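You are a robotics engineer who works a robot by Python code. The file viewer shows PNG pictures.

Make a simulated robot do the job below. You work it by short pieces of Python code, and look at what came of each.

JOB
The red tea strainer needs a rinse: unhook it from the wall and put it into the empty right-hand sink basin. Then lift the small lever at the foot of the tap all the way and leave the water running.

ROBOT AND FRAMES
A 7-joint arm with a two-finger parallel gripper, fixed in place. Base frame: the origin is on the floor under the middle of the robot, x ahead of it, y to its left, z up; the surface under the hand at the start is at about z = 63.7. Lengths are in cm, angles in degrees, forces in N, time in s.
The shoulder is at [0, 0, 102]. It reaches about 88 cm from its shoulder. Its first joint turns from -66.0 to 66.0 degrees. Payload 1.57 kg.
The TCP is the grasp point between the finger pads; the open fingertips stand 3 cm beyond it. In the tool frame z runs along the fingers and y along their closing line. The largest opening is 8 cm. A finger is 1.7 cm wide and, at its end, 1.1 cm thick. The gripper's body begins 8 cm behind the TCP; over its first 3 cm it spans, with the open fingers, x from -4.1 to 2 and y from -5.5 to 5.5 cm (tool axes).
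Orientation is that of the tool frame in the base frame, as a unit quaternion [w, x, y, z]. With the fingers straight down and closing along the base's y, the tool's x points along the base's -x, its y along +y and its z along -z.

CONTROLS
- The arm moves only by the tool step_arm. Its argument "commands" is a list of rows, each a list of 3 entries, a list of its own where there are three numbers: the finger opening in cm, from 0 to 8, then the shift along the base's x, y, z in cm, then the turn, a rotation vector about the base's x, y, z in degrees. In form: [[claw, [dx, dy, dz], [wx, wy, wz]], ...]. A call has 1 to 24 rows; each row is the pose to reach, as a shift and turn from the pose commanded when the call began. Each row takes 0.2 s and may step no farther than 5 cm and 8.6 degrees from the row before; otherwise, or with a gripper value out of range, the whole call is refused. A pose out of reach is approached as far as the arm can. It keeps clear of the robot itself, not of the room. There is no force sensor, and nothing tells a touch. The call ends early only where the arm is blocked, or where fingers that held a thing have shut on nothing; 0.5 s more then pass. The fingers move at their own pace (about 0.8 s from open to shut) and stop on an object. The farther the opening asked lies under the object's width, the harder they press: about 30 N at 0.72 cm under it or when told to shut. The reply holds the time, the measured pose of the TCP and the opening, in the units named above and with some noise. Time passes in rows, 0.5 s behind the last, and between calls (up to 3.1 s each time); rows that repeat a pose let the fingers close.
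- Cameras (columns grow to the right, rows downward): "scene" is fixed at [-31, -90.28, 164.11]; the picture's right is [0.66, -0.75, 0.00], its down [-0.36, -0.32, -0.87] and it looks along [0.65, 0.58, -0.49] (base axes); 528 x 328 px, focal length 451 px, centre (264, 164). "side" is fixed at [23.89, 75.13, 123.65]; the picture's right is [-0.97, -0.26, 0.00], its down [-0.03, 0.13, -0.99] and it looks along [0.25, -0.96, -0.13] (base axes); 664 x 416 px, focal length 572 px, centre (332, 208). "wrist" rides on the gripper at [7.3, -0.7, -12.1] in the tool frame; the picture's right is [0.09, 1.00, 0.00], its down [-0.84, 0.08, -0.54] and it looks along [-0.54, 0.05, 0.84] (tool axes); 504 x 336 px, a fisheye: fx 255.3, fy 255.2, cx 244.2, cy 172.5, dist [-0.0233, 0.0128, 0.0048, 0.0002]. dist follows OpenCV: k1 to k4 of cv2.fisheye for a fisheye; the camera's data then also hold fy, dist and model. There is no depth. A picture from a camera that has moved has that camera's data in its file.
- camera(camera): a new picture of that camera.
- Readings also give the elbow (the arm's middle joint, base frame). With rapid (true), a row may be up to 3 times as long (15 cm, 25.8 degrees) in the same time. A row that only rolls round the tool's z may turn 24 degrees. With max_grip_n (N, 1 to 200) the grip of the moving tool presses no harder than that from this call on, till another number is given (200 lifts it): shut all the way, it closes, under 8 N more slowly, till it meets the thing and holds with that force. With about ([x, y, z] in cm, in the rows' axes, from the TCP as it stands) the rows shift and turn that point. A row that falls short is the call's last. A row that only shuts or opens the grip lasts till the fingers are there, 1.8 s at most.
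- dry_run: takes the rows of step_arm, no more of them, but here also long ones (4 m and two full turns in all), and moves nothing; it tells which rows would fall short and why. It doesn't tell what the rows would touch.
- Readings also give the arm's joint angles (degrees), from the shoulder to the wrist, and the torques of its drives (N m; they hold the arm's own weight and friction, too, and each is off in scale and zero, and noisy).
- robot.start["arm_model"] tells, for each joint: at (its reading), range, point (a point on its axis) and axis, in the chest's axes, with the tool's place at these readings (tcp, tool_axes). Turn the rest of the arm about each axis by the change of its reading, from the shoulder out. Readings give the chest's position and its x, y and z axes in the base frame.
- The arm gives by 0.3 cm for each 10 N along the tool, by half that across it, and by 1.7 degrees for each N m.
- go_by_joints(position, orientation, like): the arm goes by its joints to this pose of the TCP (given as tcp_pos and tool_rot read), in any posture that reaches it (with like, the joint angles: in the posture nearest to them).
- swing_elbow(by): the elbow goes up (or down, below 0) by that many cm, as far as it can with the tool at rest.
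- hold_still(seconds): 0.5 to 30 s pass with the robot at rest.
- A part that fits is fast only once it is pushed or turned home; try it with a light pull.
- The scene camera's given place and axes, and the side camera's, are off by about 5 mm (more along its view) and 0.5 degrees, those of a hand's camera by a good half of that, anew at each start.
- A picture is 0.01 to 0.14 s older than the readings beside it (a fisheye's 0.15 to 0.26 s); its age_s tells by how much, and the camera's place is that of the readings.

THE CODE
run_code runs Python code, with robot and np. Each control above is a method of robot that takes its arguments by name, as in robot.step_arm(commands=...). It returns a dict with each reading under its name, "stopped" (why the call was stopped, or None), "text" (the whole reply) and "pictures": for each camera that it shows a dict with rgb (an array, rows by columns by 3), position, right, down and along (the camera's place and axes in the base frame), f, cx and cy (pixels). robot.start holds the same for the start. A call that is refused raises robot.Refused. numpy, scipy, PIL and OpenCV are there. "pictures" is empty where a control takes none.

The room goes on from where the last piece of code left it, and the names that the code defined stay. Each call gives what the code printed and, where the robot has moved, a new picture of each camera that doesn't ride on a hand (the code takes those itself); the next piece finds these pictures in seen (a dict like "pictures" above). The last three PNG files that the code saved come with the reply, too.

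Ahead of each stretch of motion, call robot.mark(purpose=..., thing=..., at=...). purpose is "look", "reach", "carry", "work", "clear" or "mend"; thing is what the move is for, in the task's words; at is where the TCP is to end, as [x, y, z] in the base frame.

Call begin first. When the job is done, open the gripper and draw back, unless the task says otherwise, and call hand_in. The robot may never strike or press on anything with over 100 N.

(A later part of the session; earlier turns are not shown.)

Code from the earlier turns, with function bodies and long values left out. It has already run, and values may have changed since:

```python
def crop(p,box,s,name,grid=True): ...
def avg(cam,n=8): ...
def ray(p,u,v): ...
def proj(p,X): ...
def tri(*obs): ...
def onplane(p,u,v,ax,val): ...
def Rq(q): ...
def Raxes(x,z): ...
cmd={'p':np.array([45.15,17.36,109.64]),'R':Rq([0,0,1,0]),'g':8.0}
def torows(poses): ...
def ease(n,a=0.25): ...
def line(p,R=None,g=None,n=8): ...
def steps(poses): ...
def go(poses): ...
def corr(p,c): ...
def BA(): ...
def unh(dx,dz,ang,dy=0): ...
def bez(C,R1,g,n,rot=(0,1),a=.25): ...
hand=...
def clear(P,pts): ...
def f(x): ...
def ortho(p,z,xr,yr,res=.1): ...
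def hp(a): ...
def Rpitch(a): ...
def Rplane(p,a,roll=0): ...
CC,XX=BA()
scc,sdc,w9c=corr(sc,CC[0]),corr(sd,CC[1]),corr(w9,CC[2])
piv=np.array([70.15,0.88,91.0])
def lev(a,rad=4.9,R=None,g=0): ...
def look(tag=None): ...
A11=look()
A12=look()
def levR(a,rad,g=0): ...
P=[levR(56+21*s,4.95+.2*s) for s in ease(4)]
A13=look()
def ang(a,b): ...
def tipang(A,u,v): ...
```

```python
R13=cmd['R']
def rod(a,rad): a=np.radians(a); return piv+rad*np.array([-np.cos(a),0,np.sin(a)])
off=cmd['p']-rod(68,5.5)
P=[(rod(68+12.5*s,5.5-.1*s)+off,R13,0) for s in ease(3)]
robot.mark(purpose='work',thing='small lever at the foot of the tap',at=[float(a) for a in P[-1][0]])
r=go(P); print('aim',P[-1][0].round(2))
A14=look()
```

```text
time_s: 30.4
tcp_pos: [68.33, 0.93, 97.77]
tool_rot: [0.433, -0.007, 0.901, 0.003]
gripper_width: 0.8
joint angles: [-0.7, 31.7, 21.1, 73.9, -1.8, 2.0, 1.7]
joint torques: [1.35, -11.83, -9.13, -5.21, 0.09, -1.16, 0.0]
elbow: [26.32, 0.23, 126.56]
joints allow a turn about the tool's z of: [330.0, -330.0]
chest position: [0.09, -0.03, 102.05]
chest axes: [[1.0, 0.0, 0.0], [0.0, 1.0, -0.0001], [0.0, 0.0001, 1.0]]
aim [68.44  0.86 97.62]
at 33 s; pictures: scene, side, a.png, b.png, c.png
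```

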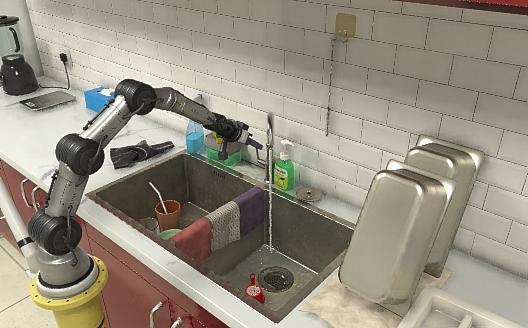

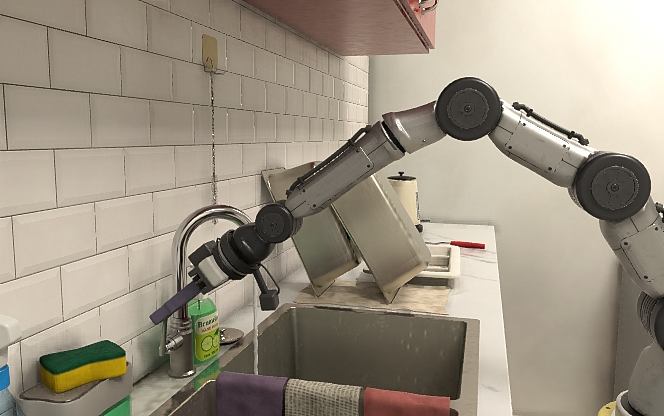

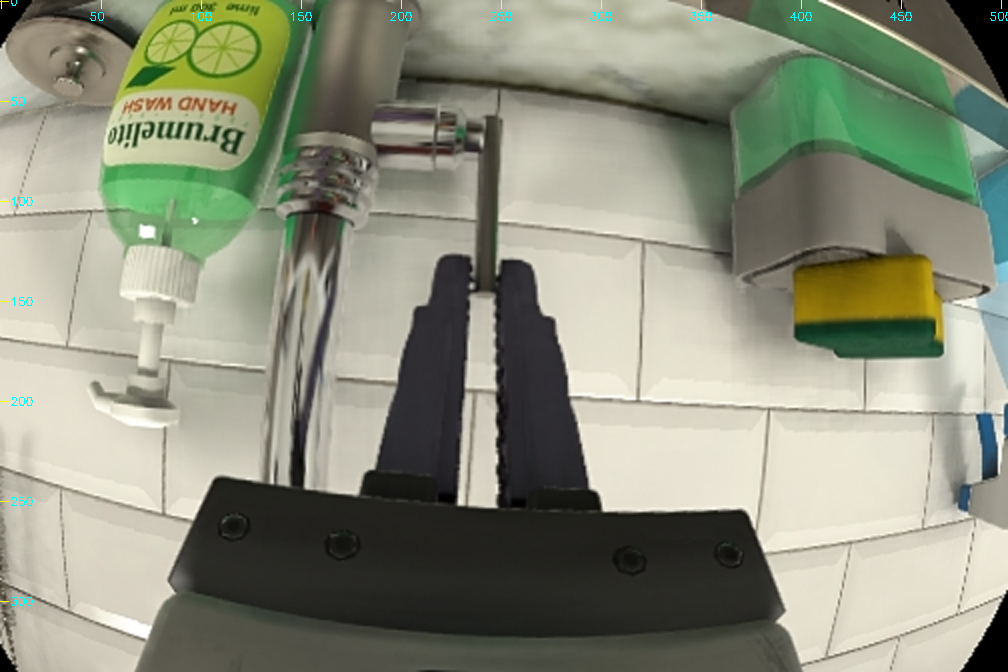

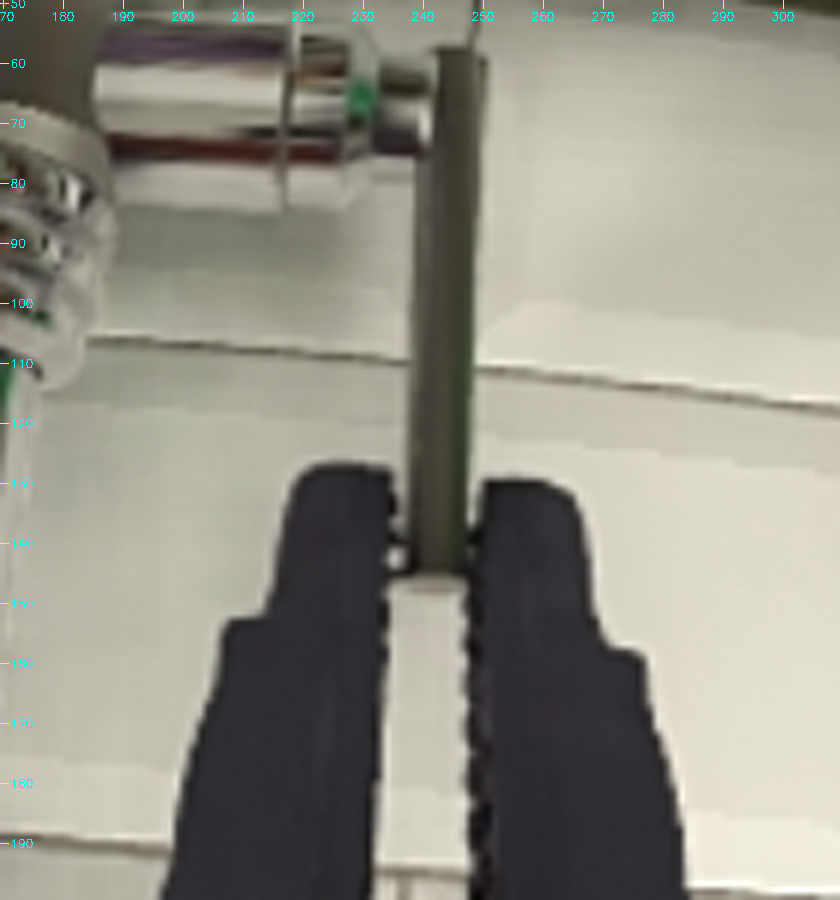

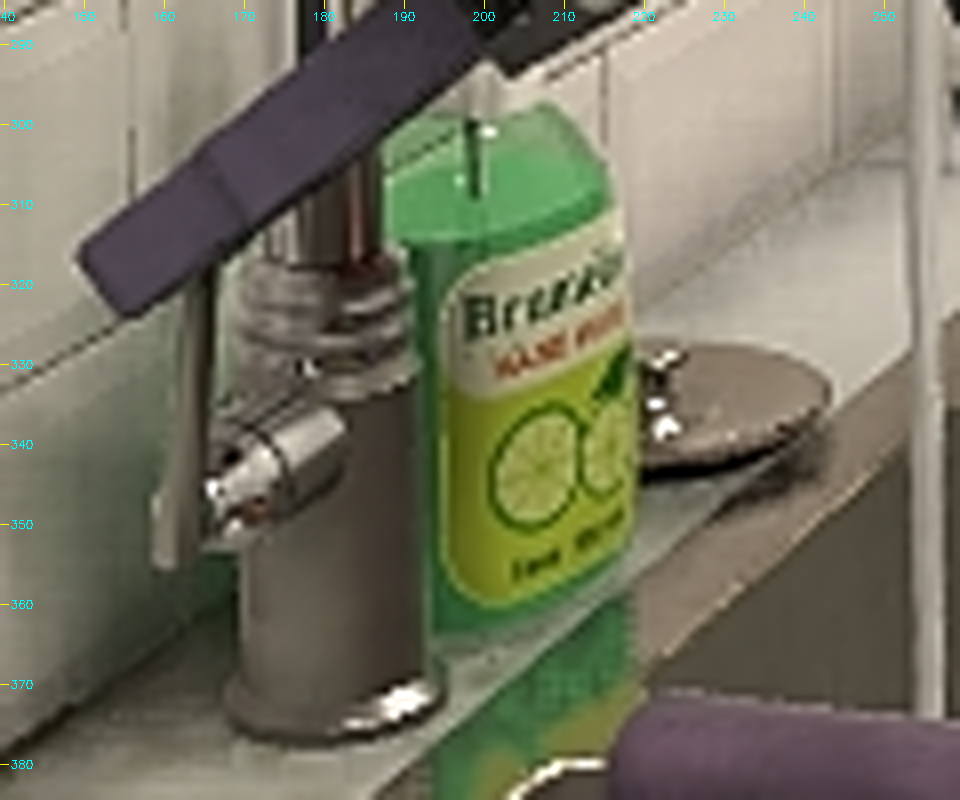

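```python
print(ang((161,355.5),(164.7,319)))
P=[(rod(80.5+13.5*s,5.4-.15*s)+off,R13,0) for s in ease(4)]
robot.mark(purpose='work',thing='small lever at the foot of the tap',at=[float(a) for a in P[-1][0]])
r=go(P); print('aim',P[-1][0].round(2))
A15=look()
```

```text
(array([70.39,  0.85, 90.03]), array([69.53,  0.85, 95.84]), np.float64(81.6))
time_s: 34.0
tcp_pos: [69.37, 0.82, 97.7]
tool_rot: [0.432, -0.006, 0.902, 0.003]
gripper_width: 0.81
joint angles: [-0.7, 33.7, 20.0, 71.6, 1.3, 3.6, -1.2]
joint torques: [0.1, -11.17, -10.31, -6.22, 0.05, -1.78, -0.02]
elbow: [26.51, 0.38, 125.79]
joints allow a turn about the tool's z of: [200.0, -190.0]
chest position: [0.07, -0.04, 102.05]
chest axes: [[1.0, 0.0, 0.0002], [0.0, 1.0, 0.0], [-0.0002, 0.0, 1.0]]
aim [69.7   0.86 97.53]
at 36 s; pictures: scene, side, a.png, b.png, c.png
```

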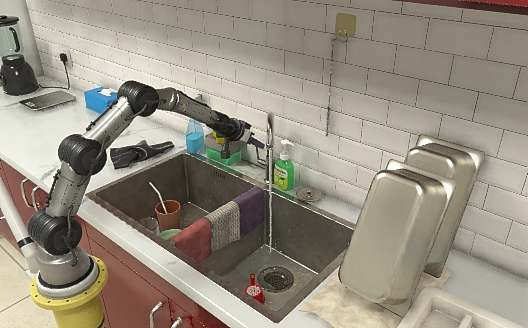

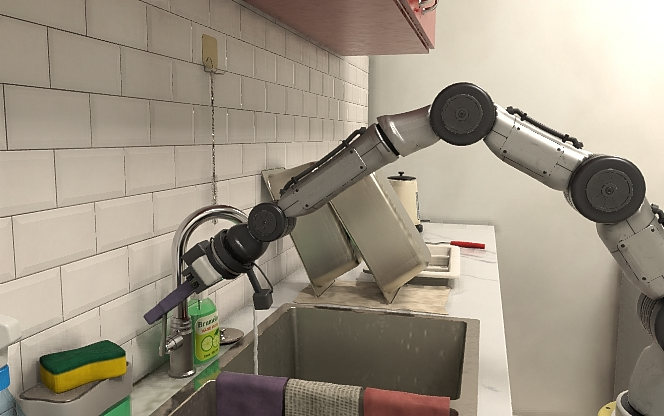

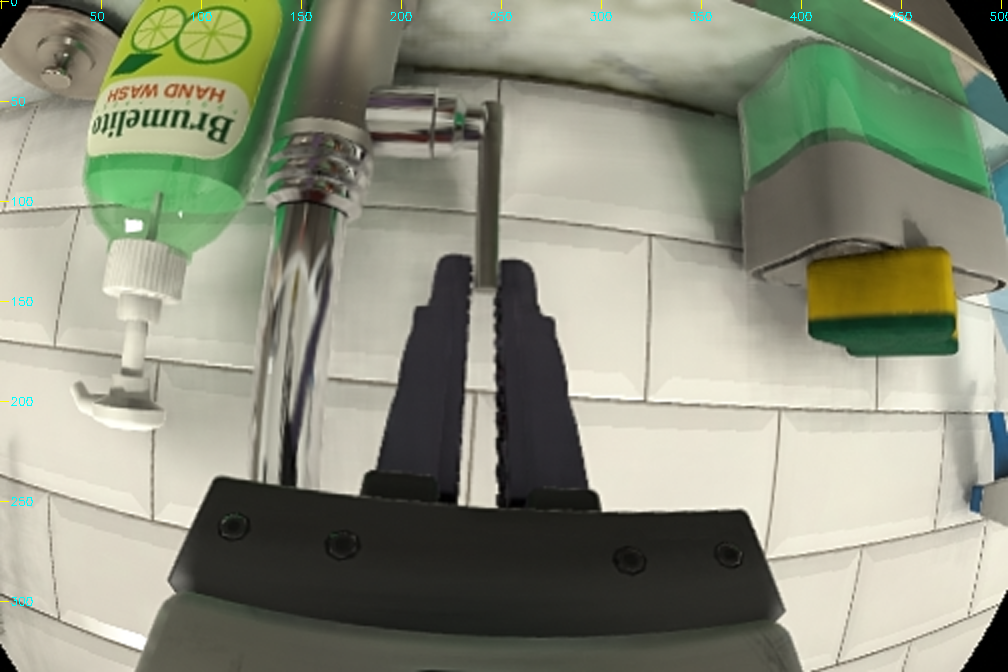

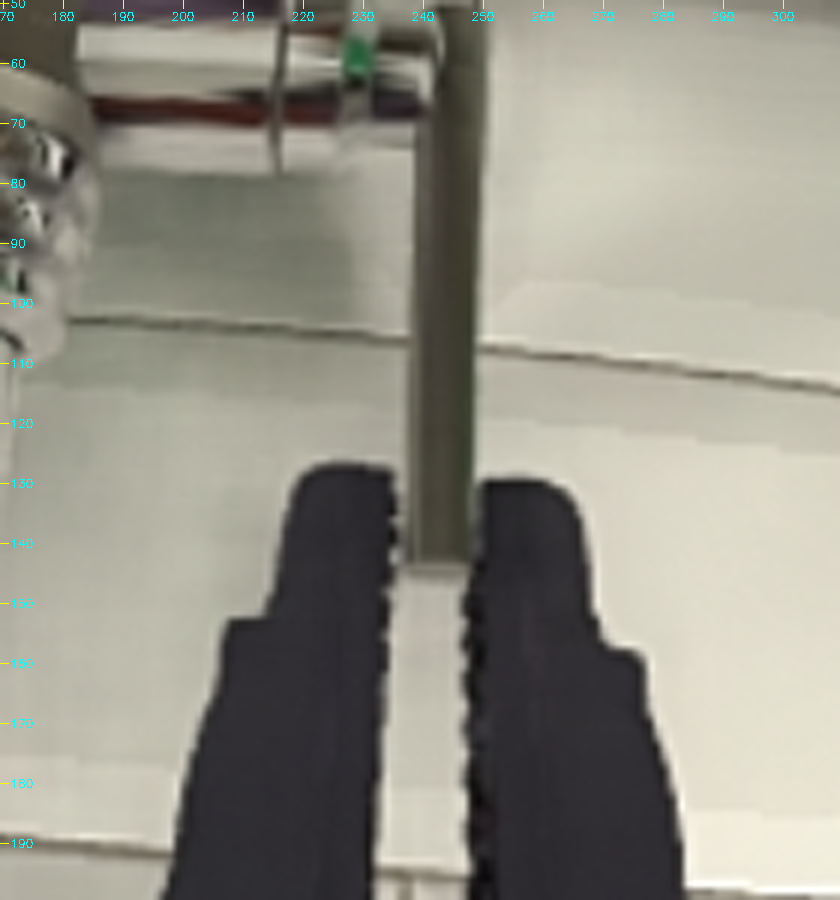

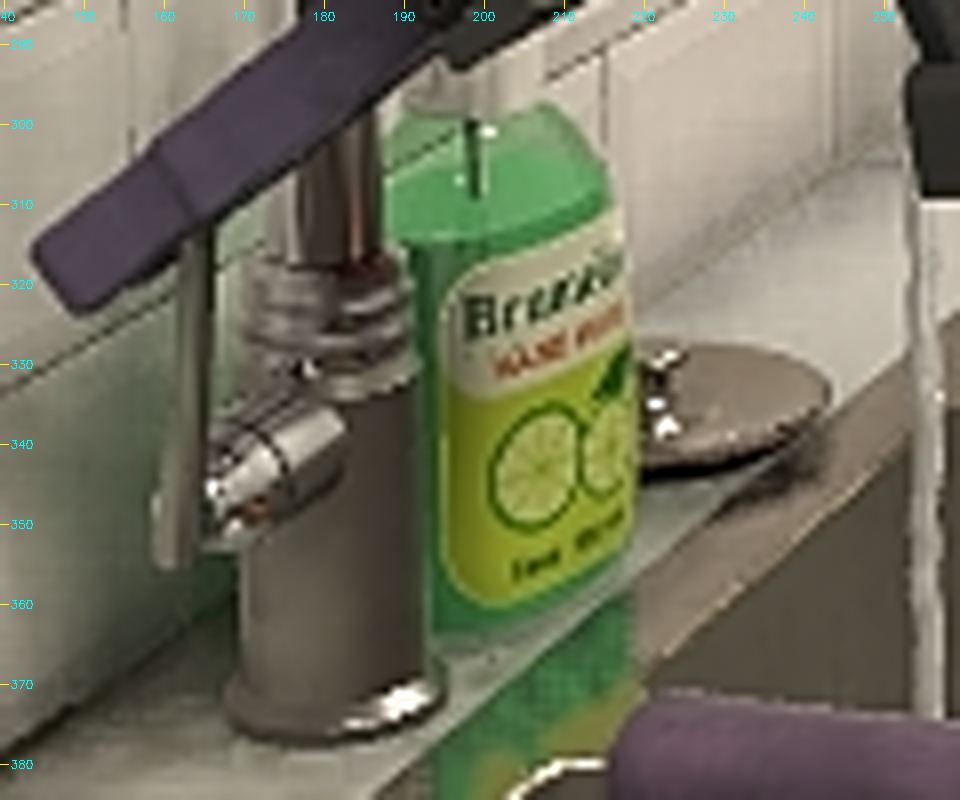

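```python
end=np.array([50,3,109.])
robot.mark(purpose='clear',thing='small lever at the foot of the tap',at=[float(a) for a in end])
p0=cmd['p'].copy(); P=[(p0,R13,2.8)]
for s in ease(10,.35):
    p=p0+(end-p0)*np.array([s,s*s,s]); P.append((p,Rplane(p,38.6+10*s),2.8+5.2*float(np.clip((s-.25)/.5,0,1))))
print(steps(P)); clear(P[:5],hand)
d=robot.dry_run(commands=torows(P))['text']; print(d); assert 'every row' in d
r=go(P)
A16=look(); A16['scene']=avg('scene',4)
crop(A16['scene'],(170,100,380,328),4,'b.png')
```

```text
(np.float64(3.07464712662097), np.float64(1.4273549254683484))
[69.7  0.9 97.5] tap 2.5 xmax 72.1 low 
[69.1  0.9 97.9] tap 2.3 xmax 71.5 low 
[67.5  0.9 98.8] tap 1.8 xmax 69.8 low 
[ 65.1   1.  100.2] tap 3.2 xmax 67.4 low 
[ 62.5   1.1 101.7] tap 5.7 xmax 64.8 low 
every row is in reach
time_s: 39.5
tcp_pos: [50.04, 2.91, 109.11]
tool_rot: [0.355, -0.026, 0.934, 0.01]
gripper_width: 7.99
joint angles: [-3.6, -0.6, 19.8, 99.4, -0.8, 20.0, 1.0]
joint torques: [-0.16, -6.5, -7.34, -4.74, -0.08, -0.52, 0.07]
elbow: [8.55, 0.47, 136.95]
joints allow a turn about the tool's z of: [170.0, -170.0]
chest position: [0.09, -0.04, 102.05]
chest axes: [[1.0, 0.0, 0.0], [0.0, 1.0, 0.0], [0.0, 0.0, 1.0]]
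at 43 s; pictures: scene, side, a.png, c.png, b.png
```

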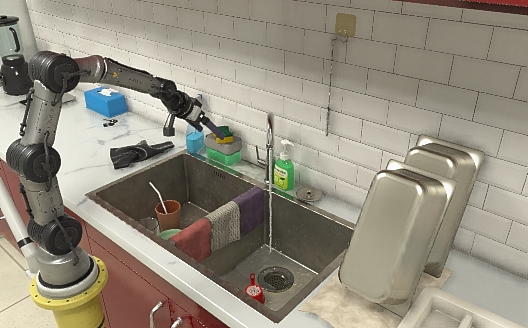

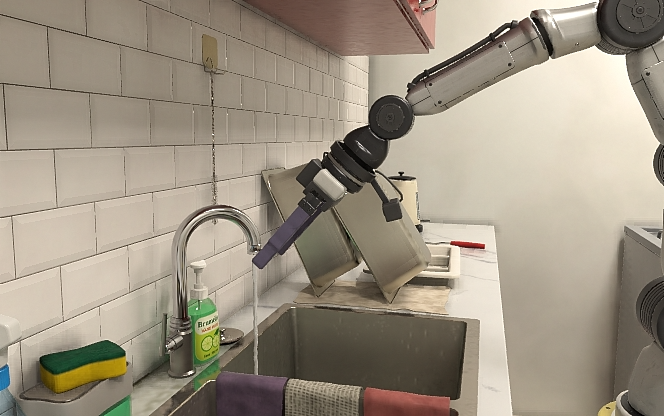

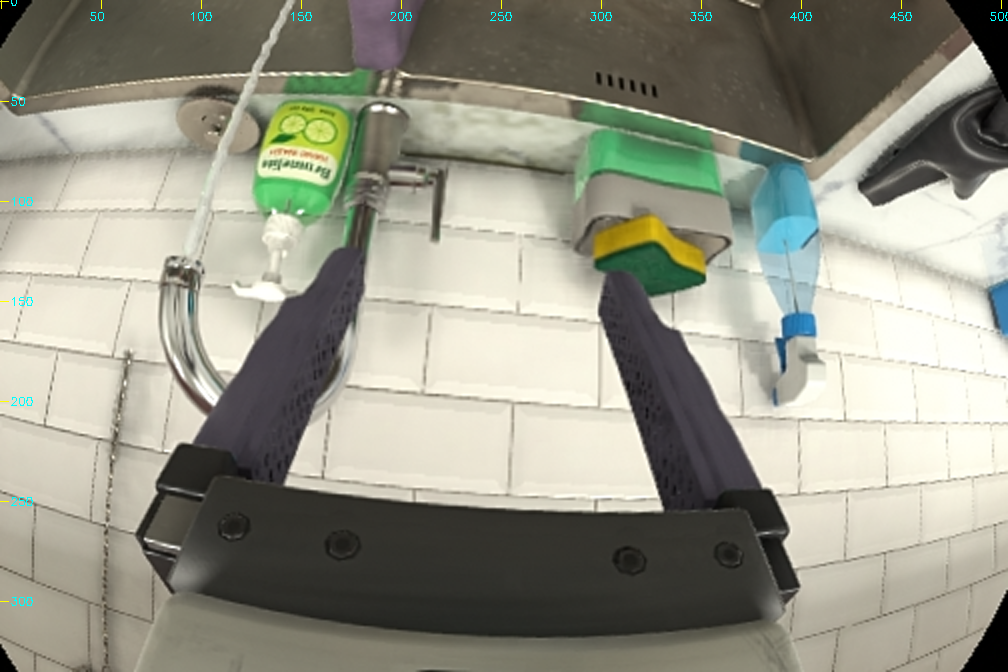

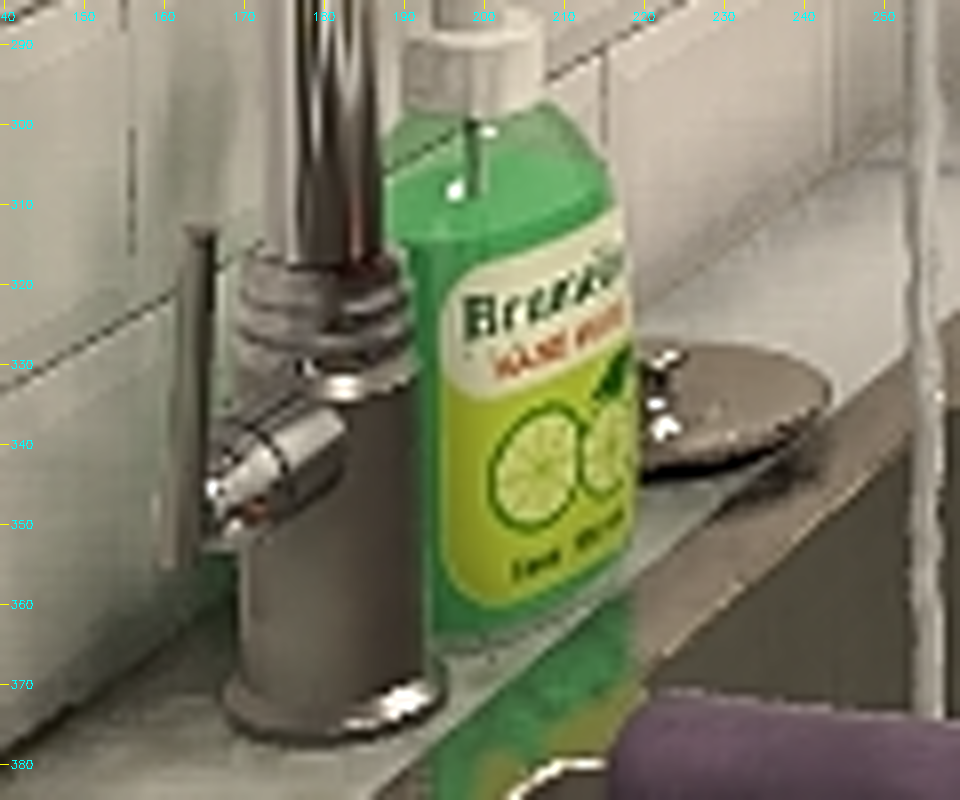

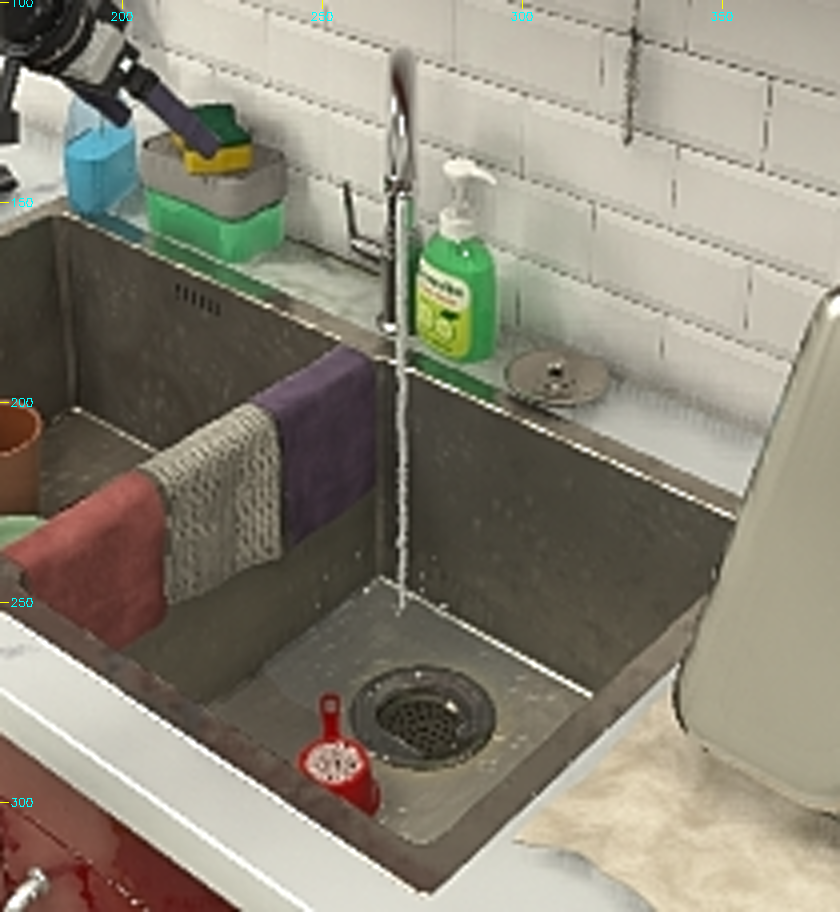

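Request:
hand_in()

```text
Handed in.
```

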